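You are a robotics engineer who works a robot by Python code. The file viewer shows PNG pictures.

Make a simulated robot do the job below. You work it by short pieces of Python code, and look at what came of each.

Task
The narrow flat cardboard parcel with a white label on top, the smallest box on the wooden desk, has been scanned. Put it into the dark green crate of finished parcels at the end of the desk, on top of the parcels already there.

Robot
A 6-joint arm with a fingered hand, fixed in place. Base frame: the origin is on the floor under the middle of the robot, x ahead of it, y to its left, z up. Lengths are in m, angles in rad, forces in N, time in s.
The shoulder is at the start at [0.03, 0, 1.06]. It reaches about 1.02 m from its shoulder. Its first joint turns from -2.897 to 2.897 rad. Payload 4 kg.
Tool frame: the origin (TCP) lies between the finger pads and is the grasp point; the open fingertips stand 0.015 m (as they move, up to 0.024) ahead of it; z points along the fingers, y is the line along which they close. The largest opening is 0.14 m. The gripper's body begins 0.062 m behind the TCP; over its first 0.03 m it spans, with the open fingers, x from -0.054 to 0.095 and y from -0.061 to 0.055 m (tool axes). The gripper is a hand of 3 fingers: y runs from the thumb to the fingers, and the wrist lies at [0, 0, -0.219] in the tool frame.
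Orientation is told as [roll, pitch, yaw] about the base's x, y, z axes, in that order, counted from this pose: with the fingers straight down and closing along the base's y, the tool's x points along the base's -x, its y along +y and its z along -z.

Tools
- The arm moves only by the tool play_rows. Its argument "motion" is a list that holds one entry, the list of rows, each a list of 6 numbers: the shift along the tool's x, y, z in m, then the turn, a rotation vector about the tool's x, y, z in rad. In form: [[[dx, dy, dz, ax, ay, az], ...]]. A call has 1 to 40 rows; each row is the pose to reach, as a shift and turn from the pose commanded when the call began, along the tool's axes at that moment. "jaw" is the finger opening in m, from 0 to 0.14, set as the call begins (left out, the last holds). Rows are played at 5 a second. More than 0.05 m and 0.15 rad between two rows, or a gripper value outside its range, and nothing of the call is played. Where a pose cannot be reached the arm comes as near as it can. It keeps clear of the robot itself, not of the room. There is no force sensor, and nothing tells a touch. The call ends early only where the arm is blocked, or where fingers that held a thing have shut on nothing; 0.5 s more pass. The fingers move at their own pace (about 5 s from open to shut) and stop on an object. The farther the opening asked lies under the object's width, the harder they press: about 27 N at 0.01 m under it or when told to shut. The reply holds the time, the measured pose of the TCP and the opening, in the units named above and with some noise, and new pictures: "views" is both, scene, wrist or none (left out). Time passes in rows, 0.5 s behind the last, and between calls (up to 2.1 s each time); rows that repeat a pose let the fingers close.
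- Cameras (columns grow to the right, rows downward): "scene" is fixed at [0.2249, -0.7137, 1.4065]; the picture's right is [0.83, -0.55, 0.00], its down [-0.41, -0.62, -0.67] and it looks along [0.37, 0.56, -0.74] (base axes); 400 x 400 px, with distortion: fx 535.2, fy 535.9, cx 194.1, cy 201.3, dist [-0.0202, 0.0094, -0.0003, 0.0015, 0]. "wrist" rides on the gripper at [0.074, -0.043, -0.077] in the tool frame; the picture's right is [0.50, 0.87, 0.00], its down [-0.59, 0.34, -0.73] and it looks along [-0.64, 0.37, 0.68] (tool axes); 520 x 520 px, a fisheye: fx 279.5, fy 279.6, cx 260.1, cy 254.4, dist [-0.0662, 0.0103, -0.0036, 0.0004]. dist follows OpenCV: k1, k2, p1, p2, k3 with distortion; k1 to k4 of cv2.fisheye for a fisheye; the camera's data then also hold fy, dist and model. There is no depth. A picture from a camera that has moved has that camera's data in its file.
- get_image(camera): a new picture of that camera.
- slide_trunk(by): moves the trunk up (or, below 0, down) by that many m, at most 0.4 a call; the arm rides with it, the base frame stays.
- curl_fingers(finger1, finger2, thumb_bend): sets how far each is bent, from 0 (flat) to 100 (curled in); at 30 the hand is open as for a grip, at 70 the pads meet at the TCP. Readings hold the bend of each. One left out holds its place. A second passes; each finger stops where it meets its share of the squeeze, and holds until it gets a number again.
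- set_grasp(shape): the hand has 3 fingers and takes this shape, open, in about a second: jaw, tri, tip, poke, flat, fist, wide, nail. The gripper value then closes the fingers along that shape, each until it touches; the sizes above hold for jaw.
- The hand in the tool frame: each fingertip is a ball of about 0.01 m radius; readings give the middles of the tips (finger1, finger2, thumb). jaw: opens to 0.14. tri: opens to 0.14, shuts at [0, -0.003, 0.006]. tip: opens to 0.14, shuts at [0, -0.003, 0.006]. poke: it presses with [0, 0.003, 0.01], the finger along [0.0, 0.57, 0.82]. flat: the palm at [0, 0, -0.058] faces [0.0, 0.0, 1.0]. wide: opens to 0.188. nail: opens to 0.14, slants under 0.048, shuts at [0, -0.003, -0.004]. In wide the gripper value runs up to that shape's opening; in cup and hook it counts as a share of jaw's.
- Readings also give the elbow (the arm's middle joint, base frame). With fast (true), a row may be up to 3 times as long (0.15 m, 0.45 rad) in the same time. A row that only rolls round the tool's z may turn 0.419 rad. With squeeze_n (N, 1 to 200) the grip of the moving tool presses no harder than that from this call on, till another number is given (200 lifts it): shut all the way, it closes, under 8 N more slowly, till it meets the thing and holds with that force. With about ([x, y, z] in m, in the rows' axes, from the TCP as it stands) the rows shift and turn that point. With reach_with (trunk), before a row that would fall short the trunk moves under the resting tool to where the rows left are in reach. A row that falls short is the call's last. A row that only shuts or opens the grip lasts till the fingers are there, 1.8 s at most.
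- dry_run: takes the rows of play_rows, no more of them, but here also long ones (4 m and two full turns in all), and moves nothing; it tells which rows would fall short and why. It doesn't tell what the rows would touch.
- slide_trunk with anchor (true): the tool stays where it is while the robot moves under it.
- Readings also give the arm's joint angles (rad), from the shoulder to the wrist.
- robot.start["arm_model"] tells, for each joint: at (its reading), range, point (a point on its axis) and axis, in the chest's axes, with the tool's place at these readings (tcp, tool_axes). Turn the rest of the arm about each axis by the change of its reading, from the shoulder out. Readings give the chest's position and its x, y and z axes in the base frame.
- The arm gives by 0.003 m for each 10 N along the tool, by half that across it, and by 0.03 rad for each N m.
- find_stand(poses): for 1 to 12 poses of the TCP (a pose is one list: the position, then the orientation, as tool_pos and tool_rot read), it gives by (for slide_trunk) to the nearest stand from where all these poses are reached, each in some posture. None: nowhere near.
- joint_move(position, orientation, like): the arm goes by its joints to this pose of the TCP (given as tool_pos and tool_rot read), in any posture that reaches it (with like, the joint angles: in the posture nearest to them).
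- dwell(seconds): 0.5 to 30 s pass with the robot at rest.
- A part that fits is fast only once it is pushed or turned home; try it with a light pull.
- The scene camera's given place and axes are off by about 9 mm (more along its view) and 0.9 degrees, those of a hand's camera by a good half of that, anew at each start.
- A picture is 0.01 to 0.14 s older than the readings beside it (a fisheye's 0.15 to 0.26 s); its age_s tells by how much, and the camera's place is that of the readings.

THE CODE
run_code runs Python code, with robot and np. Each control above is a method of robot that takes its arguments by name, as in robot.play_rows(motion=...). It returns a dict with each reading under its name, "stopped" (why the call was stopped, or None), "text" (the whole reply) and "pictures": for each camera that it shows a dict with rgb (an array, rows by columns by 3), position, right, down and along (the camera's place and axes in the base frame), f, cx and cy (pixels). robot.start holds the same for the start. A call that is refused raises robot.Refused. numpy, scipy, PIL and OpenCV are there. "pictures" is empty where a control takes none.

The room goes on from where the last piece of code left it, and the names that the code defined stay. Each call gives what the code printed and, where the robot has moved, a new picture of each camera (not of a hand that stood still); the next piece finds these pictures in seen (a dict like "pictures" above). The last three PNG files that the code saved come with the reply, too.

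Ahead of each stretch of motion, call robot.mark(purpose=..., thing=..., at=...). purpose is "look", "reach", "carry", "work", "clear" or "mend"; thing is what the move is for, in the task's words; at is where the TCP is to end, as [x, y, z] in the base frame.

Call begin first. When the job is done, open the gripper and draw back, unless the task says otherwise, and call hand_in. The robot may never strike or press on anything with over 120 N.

Request:
begin()

```text
The code runs in /workdir/runs/start0.
clock: 0.0
tool_pos: [0.2171, -0.2524, 0.9773]
tool_rot: [0.001, 0.0, 0.001]
width: 0.1399
shape: jaw
bend: [30.0, 30.0, 30.0]
fingertips: [[0.0697, 0.04, 0.0057], [-0.0702, 0.0397, 0.0061], [-0.0001, -0.0804, 0.0066]]
joint angles: [0.93, -0.094, 0.0, 2.311, 0.0, 1.571, -2.501]
elbow: [0.0096, 0.0279, 1.4241]
trunk travel left (down, up): [-0.06, 0.53]
chest position: [0.0004, -0.0002, 1.06]
chest axes: [[1.0, 0.0002, -0.0001], [-0.0002, 1.0, 0.0], [0.0001, 0.0, 1.0]]
at 0 s; pictures: scene, wrist
```

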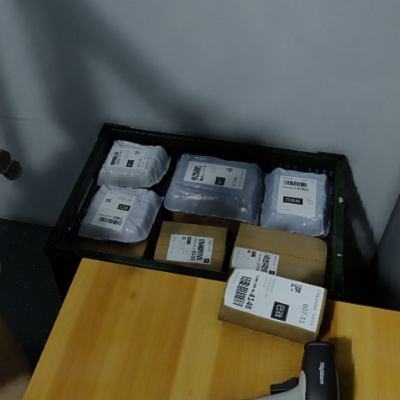

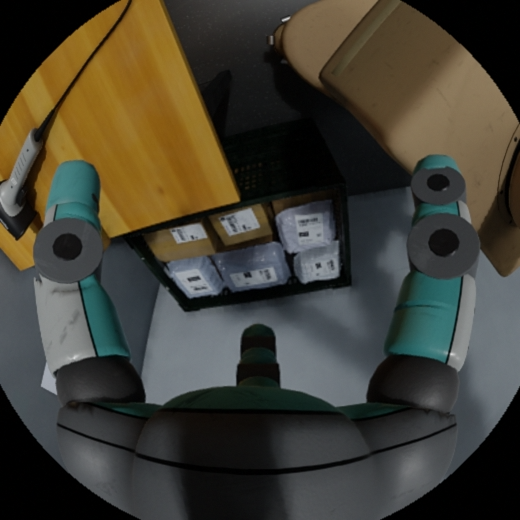

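```python
import cv2, json
from PIL import Image
s=robot.start
print(s.keys())
for k,v in s.items():
    if k not in ('pictures','text'): print(k,v)
for c,p in s['pictures'].items():
    print(c,{k:v for k,v in p.items() if k!='rgb'})
def save(p,name,sc=3,gam=1.0,crop=None):
    im=np.asarray(p['rgb'] if isinstance(p,dict) else p).astype(np.float32)/255
    if crop: im=im[crop[1]:crop[3],crop[0]:crop[2]]
    im=(np.clip(im,0,1)**gam*255).astype(np.uint8)
    im=cv2.resize(im,None,fx=sc,fy=sc,interpolation=cv2.INTER_CUBIC)
    Image.fromarray(im).save(name)
save(s['pictures']['scene'],'s.png',3,0.65)
save(s['pictures']['wrist'],'w.png',2,0.7)
```

```text
dict_keys(['stopped', 'text', 'clock', 'tool_pos', 'tool_rot', 'width', 'shape', 'bend', 'fingertips', 'joint angles', 'elbow', 'trunk travel left (down, up)', 'chest position', 'chest axes', 'pictures', 'arm_model'])
stopped None
clock 0.0
tool_pos [0.2171, -0.2524, 0.9773]
tool_rot [0.001, 0.0, 0.001]
width 0.1399
shape jaw
bend [30.0, 30.0, 30.0]
fingertips [[0.0697, 0.04, 0.0057], [-0.0702, 0.0397, 0.0061], [-0.0001, -0.0804, 0.0066]]
joint angles [0.93, -0.094, 0.0, 2.311, 0.0, 1.571, -2.501]
elbow [0.0096, 0.0279, 1.4241]
trunk travel left (down, up) [-0.06, 0.53]
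chest position [0.0004, -0.0002, 1.06]
chest axes [[1.0, 0.0002, -0.0001], [-0.0002, 1.0, 0.0], [0.0001, 0.0, 1.0]]
arm_model {'at': [0.93078, -0.0939, 0.0, 2.31099, -0.00017, 1.57062, -2.50175], 'range': [[-2.86234, 2.86234], [-0.90757, 1.46608], [0.0, 0.0], [0.48869, 2.9147], [-2.86234, 2.86234], [-2.00713, 2.00713], [-3.00197, 3.00197]], 'point': [[0.0299, 0.0, -0.1654], [0.0299, 0.0, 0.0002], [0.0238, 0.0082, 0.109], [0.0095, 0.0274, 0.3626], [0.1577, -0.1716, 0.136], [0.2174, -0.2518, 0.136], [0.2174, -0.2518, 0.071]], 'axis': [[0.0001, 0.0, -1.0], [0.0, 0.0, 0.0], [0.0, 0.0, 0.0], [0.0, 0.0, 0.0], [0.5972, -0.8021, 0.0], [0.8021, 0.5972, 0.0], [0.0001, -0.0001, -1.0]], 'slides': [False, False, False, False, False, False, False], 'tcp': [0.2174, -0.2518, -0.083], 'tool_axes': [[-1.0, -0.0002, -0.0001], [-0.0002, 1.0, -0.0001], [0.0001, -0.0001, -1.0]]}
scene {'position': array([ 0.2249, -0.7137,  1.4065]), 'right': array([ 0.8337, -0.5523,  0.    ]), 'down': array([-0.4094, -0.6179, -0.6712]), 'along': array([ 0.3707,  0.5596, -0.7413]), 'f': 535.2, 'cx': 194.1, 'cy': 201.3, 'fy': 535.9, 'dist': array([-0.0202,  0.0094, -0.0003,  0.0015,  0.    ]), 'model': 'radial', 'age_s': 0.051}
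wrist {'position': array([ 0.1437, -0.2945,  1.0548]), 'right': array([-5.015e-01,  8.651e-01,  1.000e-04]), 'down': array([0.5877, 0.3406, 0.7338]), 'along': array([ 0.6348,  0.3681, -0.6793]), 'f': 279.5, 'cx': 260.1, 'cy': 254.4, 'fy': 279.6, 'dist': array([-0.0662,  0.0103, -0.0036,  0.0004]), 'model': 'fisheye', 'age_s': 0.161}
at 0 s; pictures: s.png, w.png
```

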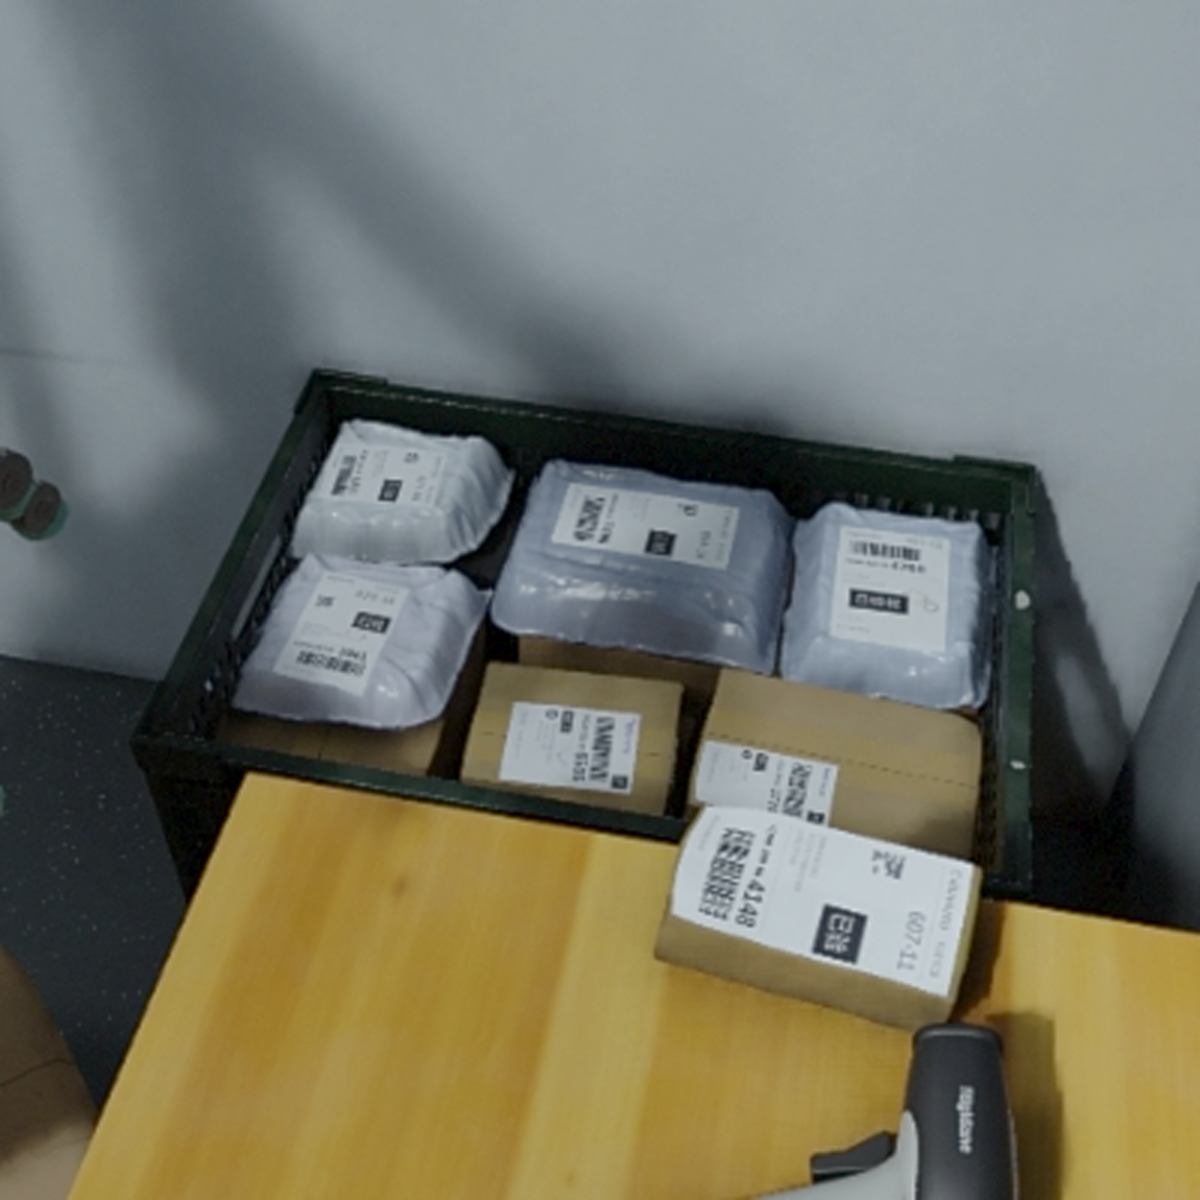

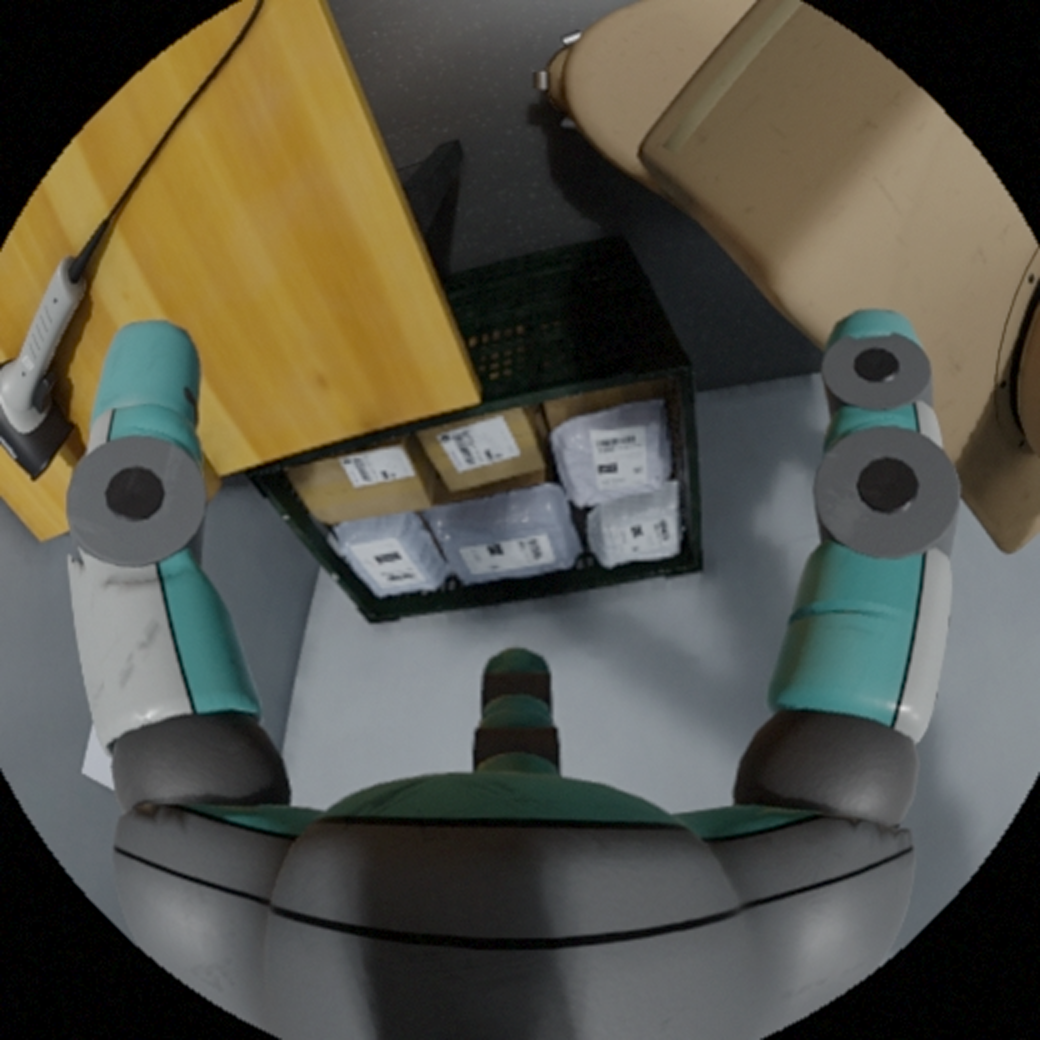

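```python
from scipy.spatial.transform import Rotation as Rot
def K(p): return np.array([[p['f'],0,p['cx']],[0,p['fy'],p['cy']],[0,0,1.]])
def Rc(p): return np.stack([p['right'],p['down'],p['along']],1)
def ray(p,uv):
    uv=np.array(uv,float).reshape(1,1,2)
    if p['model']=='fisheye':
        x=(uv[0,0,0]-p['cx'])/p['f'];y=(uv[0,0,1]-p['cy'])/p['fy']
        td=np.hypot(x,y);t=td;k=p['dist']
        for i in range(30):
            t=td/(1+k[0]*t**2+k[1]*t**4+k[2]*t**6+k[3]*t**8)
        d=np.array([np.sin(t)*x/td,np.sin(t)*y/td,np.cos(t)])
    else:
        n=cv2.undistortPoints(uv,K(p),np.array(p['dist']))[0,0]; d=np.array([n[0],n[1],1.])
    d=Rc(p)@d
    return np.array(p['position']),d/np.linalg.norm(d)
def proj(p,X):
    X=np.atleast_2d(np.array(X,float)); c=(X-p['position'])@Rc(p)
    if p['model']=='fisheye':
        r=np.hypot(c[:,0],c[:,1])+1e-12;t=np.arctan2(r,c[:,2]);k=p['dist']
        td=t*(1+k[0]*t**2+k[1]*t**4+k[2]*t**6+k[3]*t**8)
        return np.stack([p['cx']+p['f']*td*c[:,0]/r,p['cy']+p['fy']*td*c[:,1]/r],1)
    return cv2.projectPoints(c,np.zeros(3),np.zeros(3),K(p),np.array(p['dist']))[0][:,0]
def onz(p,uv,z):
    o,d=ray(p,uv);return o+d*(z-o[2])/d[2]
def tri(*obs):
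    A=np.zeros((3,3));b=np.zeros(3);rs=[ray(p,uv) for p,uv in obs]
    for o,d in rs:
        M=np.eye(3)-np.outer(d,d);A+=M;b+=M@o
    X=np.linalg.solve(A,b)
    return X,[float(np.linalg.norm(np.cross(X-o,d))) for o,d in rs]
def avg(cam,n=8):
    ps=[robot.get_image(camera=cam)['pictures'][cam] for i in range(n)]
    p=dict(ps[-1]);p['rgb']=np.mean([q['rgb'] for q in ps],0)
    for k in('position','right','down','along'): p[k]=np.mean([q[k] for q in ps],0)
    return p
np.set_printoptions(precision=4,suppress=True)
S0=avg('scene',4);W0=avg('wrist',4)
def u(x,y,sc): return ((x+.5)/sc-.5,(y+.5)/sc-.5)
pairs={'deskcorner':((248,772),(481,402)),'knot':((399,885),(321,380)),'crate nl':((133,742),(690,366)),'crate fl':((314,370),(702,572)),'crate fr':((1035,465),(370,622)),
'black big':((660,543),(497,549)),'black right':((878,602),(388,558)),'black nl':((371,624),(607,470)),'black fl':((391,490),(637,532)),
'mid label c1':((515,702),(520,455)),'mid label c2':((641,714),(458,472)),'mid label c3':((633,793),(438,435)),'mid label c4':((499,779),(502,416)),'r label c1':((706,741),(415,475)),'r label c2':((839,765),(355,487))}
for k,(a,b) in pairs.items(): print(k,*tri((S0,u(*a,3)),(W0,u(*b,2))))
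save(S0,'s.png',7,0.7,(200,240,360,400))
save(W0,'w.png',5,0.7,(0,120,200,320))
save(W0,'w2.png',5,0.55,(120,140,360,330))
```

```text
deskcorner [ 0.3545 -0.2054  0.7372] [0.004233633721536377, 0.004233633721536542]
knot [ 0.384  -0.3144  0.7462] [0.0033729857019996414, 0.0033729857019996466]
crate nl [0.3469 0.0691 0.4694] [0.005462950185572294, 0.0054629501855722774]
crate fl [0.6379 0.3499 0.4985] [0.009723445428934887, 0.009723445428935]
crate fr [ 1.0837 -0.0958  0.5001] [0.00882425341154343, 0.008824253411543527]
black big [0.7932 0.0316 0.463 ] [0.008910762087348905, 0.00891076208734893]
black right [ 0.89   -0.1274  0.4796] [0.010210203194661862, 0.010210203194661746]
black nl [0.5498 0.0803 0.4678] [0.00866053816971812, 0.008660538169718159]
black fl [0.6336 0.2019 0.4717] [0.008933948736991156, 0.008933948736991089]
mid label c1 [ 0.618  -0.0236  0.4297] [0.007609948610689542, 0.007609948610689696]
mid label c2 [ 0.6917 -0.0901  0.4337] [0.0077930421156715566, 0.0077930421156717136]
mid label c3 [ 0.6475 -0.1442  0.4248] [0.006772686845326468, 0.006772686845326442]
mid label c4 [ 0.5693 -0.0801  0.4276] [0.006365903547018438, 0.006365903547018361]
r label c1 [ 0.7065 -0.1525  0.4579] [0.008479033734487417, 0.008479033734487574]
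r label c2 [ 0.772  -0.2271  0.463 ] [0.008341230479547362, 0.0083412304795474]
at 0 s; pictures: s.png, w.png, w2.png
```

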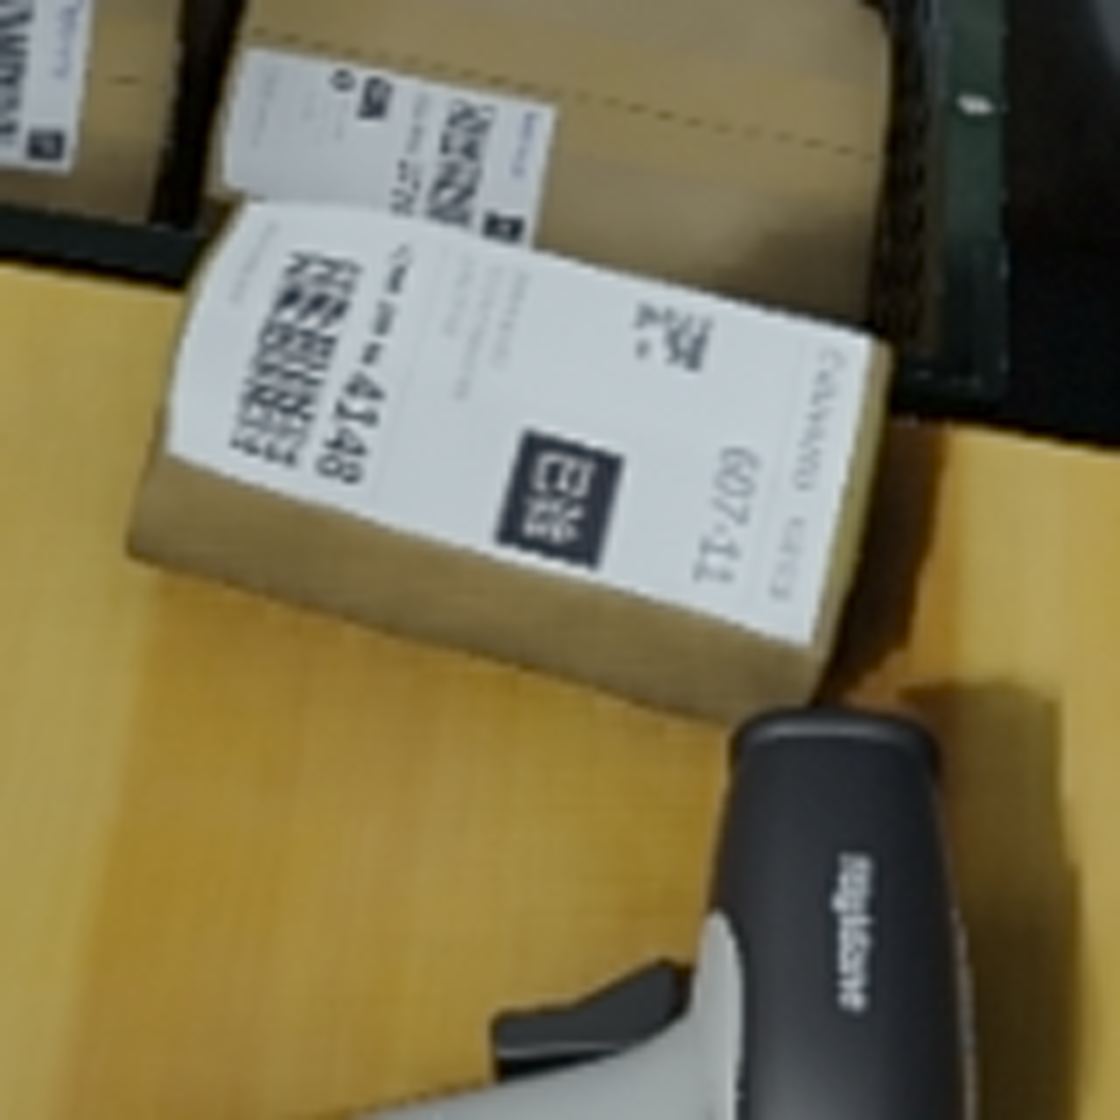

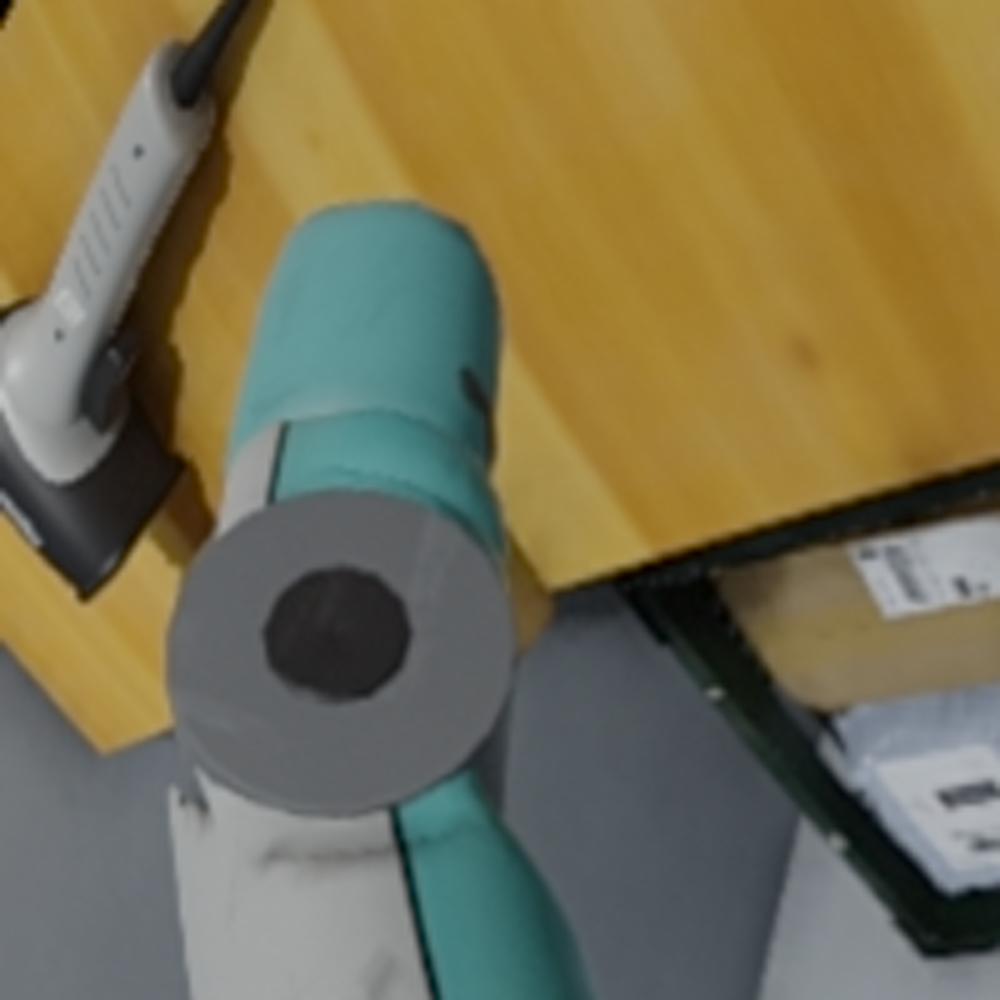

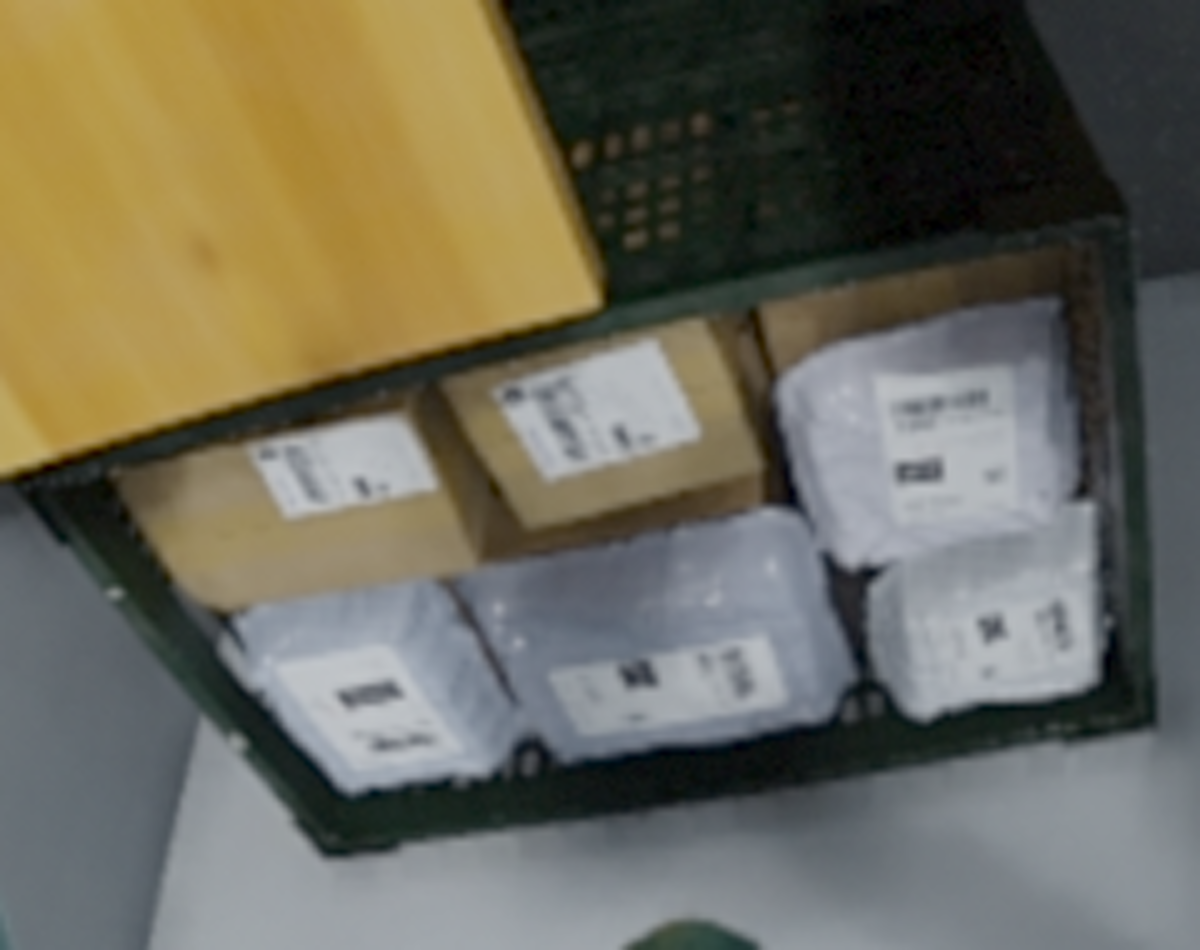

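```python
def uc(x,y,sc,x0,y0): return (x0+(x+.5)/sc-.5,y0+(y+.5)/sc-.5)
for zd in (0.74,):
    b1=onz(S0,uc(128,555,7,200,240),zd); b2=onz(S0,uc(735,725,7,200,240),zd)
    print('bottom',b1,b2,np.degrees(np.arctan2(*(b2-b1)[1::-1])))
    for h in (0.03,0.035,0.04,0.045):
        P=[onz(S0,uc(*q,7,200,240),zd+h) for q in [(150,452),(828,660),(893,342),(225,190)]]
        print(h,np.array(P),np.mean(P,0),[np.linalg.norm(P[i]-P[i-1]) for i in range(4)])
    e1=onz(S0,u(248,772,3),zd);e2=onz(S0,u(1198,932,3),zd);e3=onz(S0,u(70,1198,3),zd)
    print('edge',e1,e2,e3,np.degrees(np.arctan2(*(e2-e1)[1::-1])),np.degrees(np.arctan2(*(e3-e1)[1::-1])))
print('scanner head', tri((S0,uc(850,930,7,200,240)),(W0,uc(18,520,5,0,120))))
print('scanner head front top', onz(S0,uc(740,730,7,200,240),0.80),onz(S0,uc(930,730,7,200,240),0.80))
print('scanner head low',onz(W0,uc(185,462,5,0,120),0.75), onz(W0,uc(85,597,5,0,120),0.80))
print('far desk corner',onz(W0,uc(105,752,5,0,120),0.74))
print('parcel corner', tri((S0,uc(235,205,7,200,240)),(W0,uc(525,650,5,0,120))))
```

```text
bottom [ 0.4632 -0.4141  0.74  ] [ 0.5398 -0.5095  0.74  ] -51.219306934151646
0.03 [[ 0.4692 -0.4115  0.77  ]
 [ 0.549  -0.5183  0.77  ]
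 [ 0.6076 -0.473   0.77  ]
 [ 0.5182 -0.3694  0.77  ]] [ 0.536 -0.443  0.77 ] [np.float64(0.06459660588382646), np.float64(0.1333580440204615), np.float64(0.0740308246010469), np.float64(0.13688822651920615)]
0.035 [[ 0.4672 -0.4139  0.775 ]
 [ 0.5465 -0.5198  0.775 ]
 [ 0.6046 -0.4749  0.775 ]
 [ 0.5158 -0.3721  0.775 ]] [ 0.5335 -0.4452  0.775 ] [np.float64(0.06408916985960167), np.float64(0.13231045530074068), np.float64(0.07344927845335601), np.float64(0.1358129065936822)]
0.04 [[ 0.4653 -0.4162  0.78  ]
 [ 0.5439 -0.5214  0.78  ]
 [ 0.6016 -0.4768  0.78  ]
 [ 0.5135 -0.3748  0.78  ]] [ 0.5311 -0.4473  0.78  ] [np.float64(0.0635817338353768), np.float64(0.13126286658101985), np.float64(0.07286773230566518), np.float64(0.13473758666815816)]
0.045 [[ 0.4634 -0.4186  0.785 ]
 [ 0.5414 -0.5229  0.785 ]
 [ 0.5986 -0.4787  0.785 ]
 [ 0.5112 -0.3775  0.785 ]] [ 0.5287 -0.4494  0.785 ] [np.float64(0.0630742978111519), np.float64(0.13021527786129905), np.float64(0.0722861861579743), np.float64(0.13366226674263418)]
edge [ 0.3511 -0.2118  0.74  ] [ 0.6855 -0.5454  0.74  ] [ 0.1916 -0.3718  0.74  ] -44.93267660775166 -134.9235269375031
scanner head (array([ 0.4954, -0.5702,  0.8265]), [0.005501970729268569, 0.005501970729268527])
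scanner head front top [ 0.5116 -0.5291  0.8   ] [ 0.5395 -0.5476  0.8   ]
scanner head low [ 0.5348 -0.5405  0.75  ] [ 0.5715 -0.5674  0.8   ]
far desk corner [ 0.8138 -0.6495  0.74  ]
parcel corner (array([ 0.5182, -0.373 ,  0.7755]), [0.003855661555424812, 0.0038556615554246375])
at 0 s; pictures: none, as the robot has not moved
```

```python
R0=np.diag([-1.,1,-1])
def Rt(rpy): return Rot.from_euler('xyz',rpy).as_matrix()@R0
cmd_p=np.array([0.2174,-0.252,0.977]);cmd_R=Rt([0,0,0])
def rows_of(poses):
    return [[*(cmd_R.T@(np.array(p)-cmd_p)),*Rot.from_matrix(cmd_R.T@R).as_rotvec()] for p,R in poses]
def tolist(r): return [[float(x) for x in q] for q in r]
yaw=np.radians(-53)
for xy in [(0.61,-0.11),(0.74,-0.23),(0.53,0.04),(0.76,0.0)]:
    for z in (0.47,0.49,0.50,0.51,0.52,0.54,0.56,0.58,0.6):
        r=robot.find_stand(poses=[[xy[0],xy[1],z,0,0,-0.785]])
        print(xy,z,r['text'][:150].replace('\n',' | '))
r=robot.dry_run(motion=[tolist(rows_of([((0.54,-0.435,0.88),Rt([0,0,yaw])),((0.54,-0.435,0.765),Rt([0,0,yaw])),((0.54,-0.435,0.85),Rt([0,0,yaw])),((0.61,-0.11,0.8),Rt([0,0,-.785])),((0.61,-0.11,0.5),Rt([0,0,-.785]))]))])
print(r['text'])
```

```text
(0.61, -0.11) 0.47 by: None
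(0.61, -0.11) 0.49 by: None
(0.61, -0.11) 0.5 by: None
(0.61, -0.11) 0.51 by: None
(0.61, -0.11) 0.52 by: None
(0.61, -0.11) 0.54 by: None
(0.61, -0.11) 0.56 by: None
(0.61, -0.11) 0.58 by: 0.0
(0.61, -0.11) 0.6 by: 0.0
(0.74, -0.23) 0.47 by: None
(0.74, -0.23) 0.49 by: None
(0.74, -0.23) 0.5 by: None
(0.74, -0.23) 0.51 by: None
(0.74, -0.23) 0.52 by: None
(0.74, -0.23) 0.54 by: None
(0.74, -0.23) 0.56 by: None
(0.74, -0.23) 0.58 by: None
(0.74, -0.23) 0.6 by: None
(0.53, 0.04) 0.47 by: None
(0.53, 0.04) 0.49 by: None
(0.53, 0.04) 0.5 by: None
(0.53, 0.04) 0.51 by: None
(0.53, 0.04) 0.52 by: None
(0.53, 0.04) 0.54 by: None
(0.53, 0.04) 0.56 by: None
(0.53, 0.04) 0.58 by: None
(0.53, 0.04) 0.6 by: None
(0.76, 0.0) 0.47 by: None
(0.76, 0.0) 0.49 by: None
(0.76, 0.0) 0.5 by: None
(0.76, 0.0) 0.51 by: None
(0.76, 0.0) 0.52 by: None
(0.76, 0.0) 0.54 by: None
(0.76, 0.0) 0.56 by: None
(0.76, 0.0) 0.58 by: None
(0.76, 0.0) 0.6 by: None
would fall short: row 5 (row 5: joint 2 at its end (1 is at the shoulder); short by 0.068 m and 0.0 rad; no clear posture reaches the last pose from here; with reach_with the robot looks for a place from which the rows are in reach)
fingertips at the last pose, as now bent (base frame): [[0.589, -0.032, 0.494], [0.688, -0.131, 0.494], [0.553, -0.166, 0.494]]
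at 0 s; pictures: scene, wrist
```

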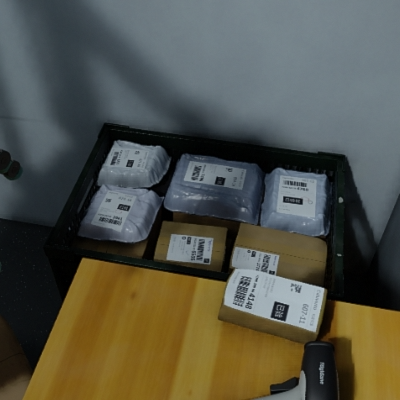

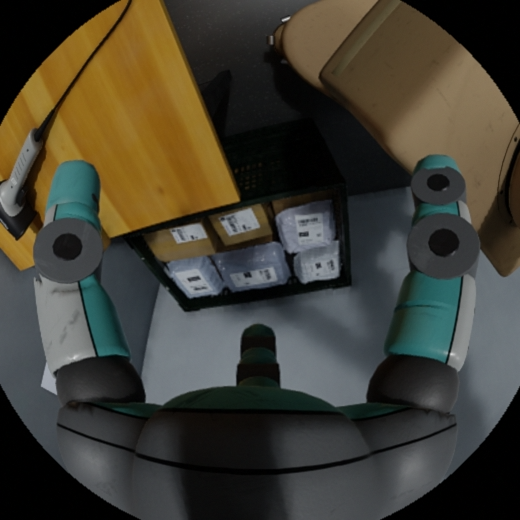

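```python
S0=avg('scene',16);W0=avg('wrist',16)
def grid(p,name,sc,gam,crop,step=10,pts=None):
    im=np.asarray(p['rgb']).astype(np.float32)[crop[1]:crop[3],crop[0]:crop[2]]/255
    im=cv2.resize((np.clip(im,0,1)**gam*255).astype(np.uint8),None,fx=sc,fy=sc,interpolation=cv2.INTER_CUBIC)
    if pts is not None:
        for q in pts:
            cv2.drawMarker(im,(int(round((q[0]-crop[0]+.5)*sc-.5)),int(round((q[1]-crop[1]+.5)*sc-.5))),(255,0,0),cv2.MARKER_CROSS,12,1)
    Image.fromarray(im).save(name)
grid(W0,'w.png',6,0.4,(220,100,420,300))
grid(S0,'s.png',6,0.45,(0,110,200,310))
grid(S0,'s2.png',6,0.45,(200,120,400,320))
```

```text
at 0 s; pictures: w.png, s.png, s2.png
```

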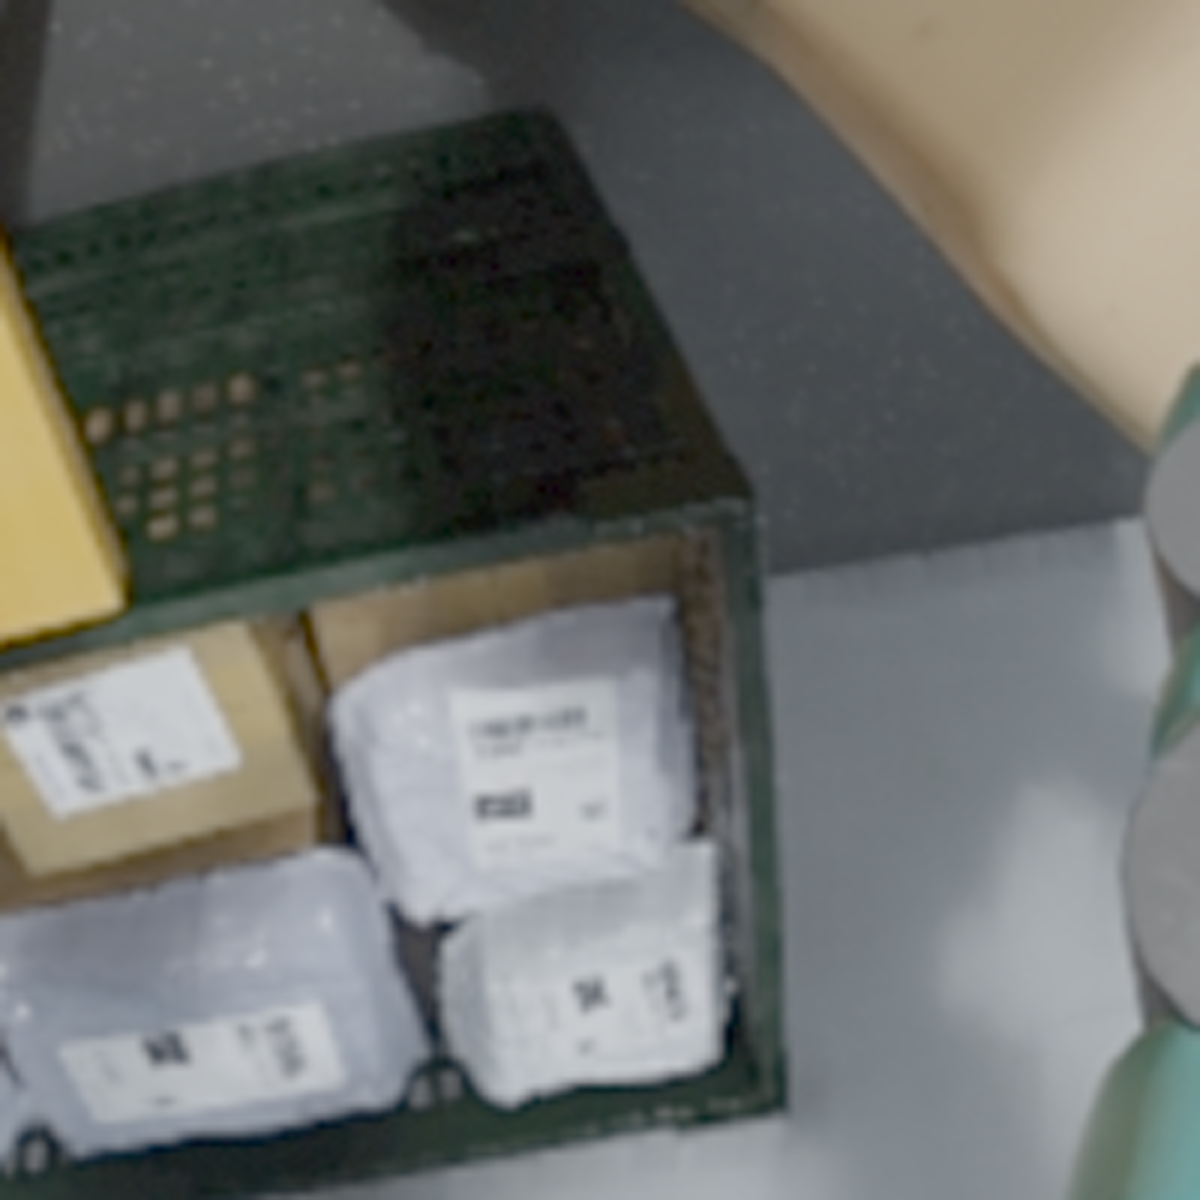

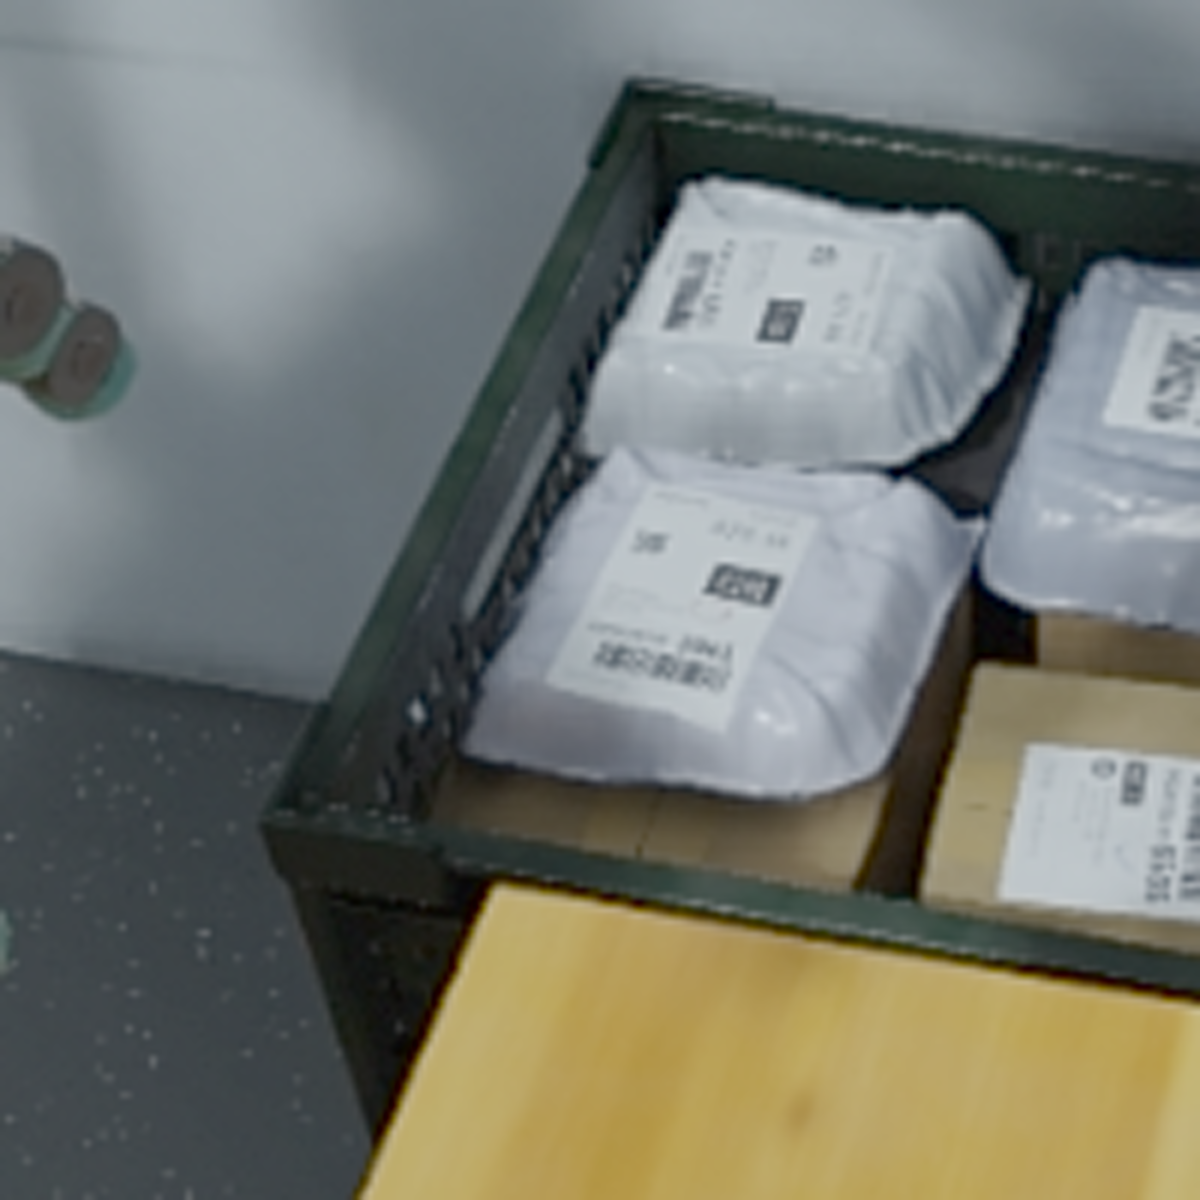

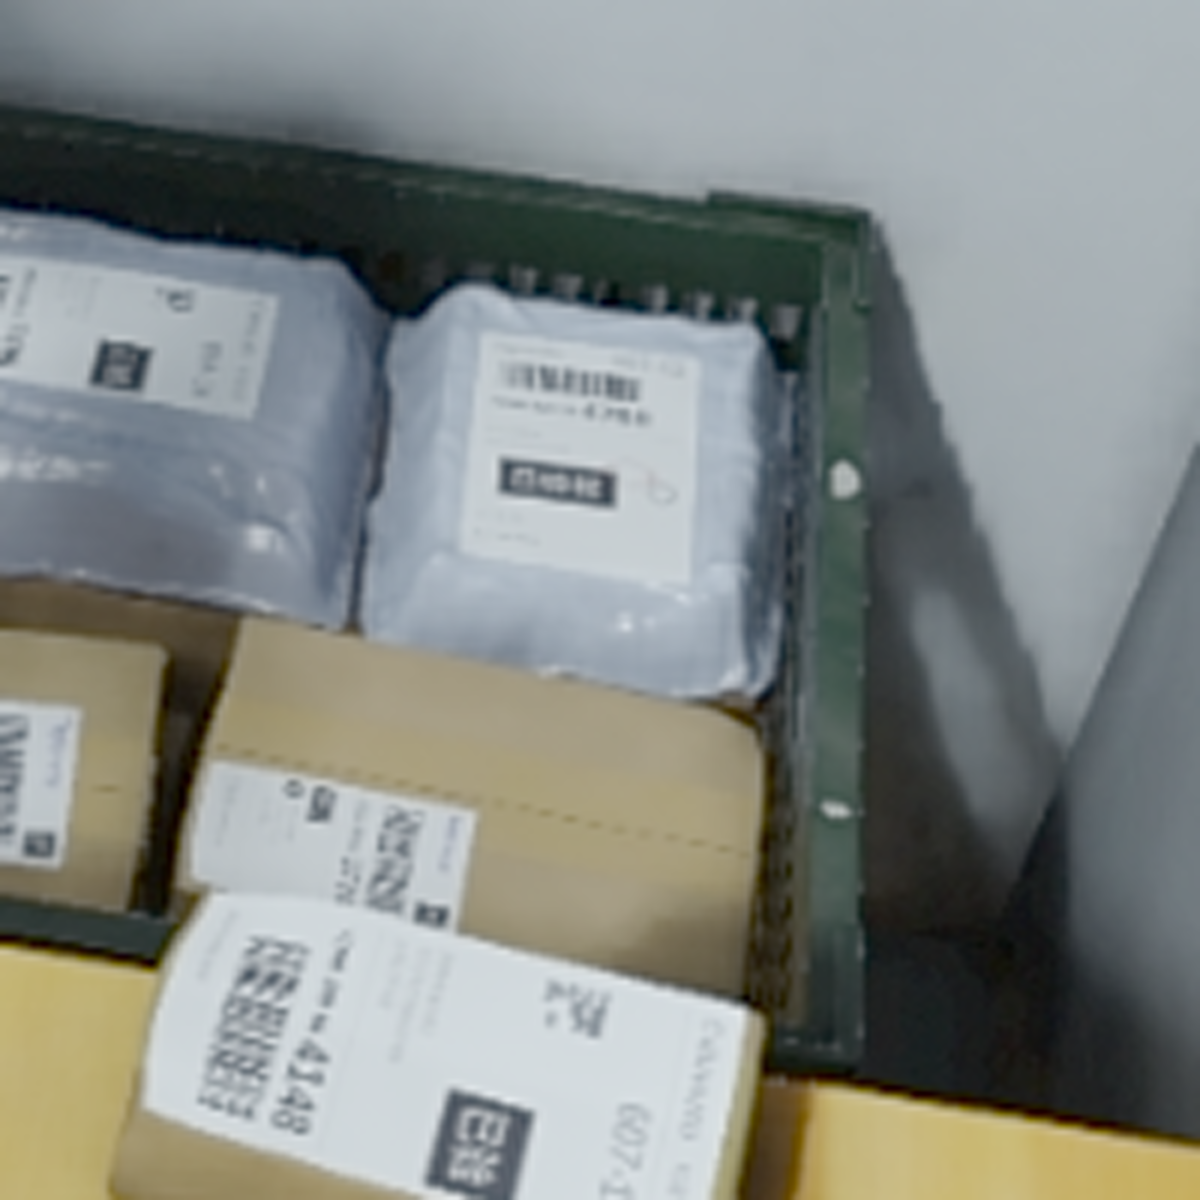

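```python
grid(W0,'w.png',7,0.5,(110,170,270,330))
grid(S0,'s.png',7,0.6,(130,140,290,300))
grid(W0,'w2.png',5,0.6,(100,0,320,240))
```

```text
at 0 s; pictures: w.png, s.png, w2.png
```

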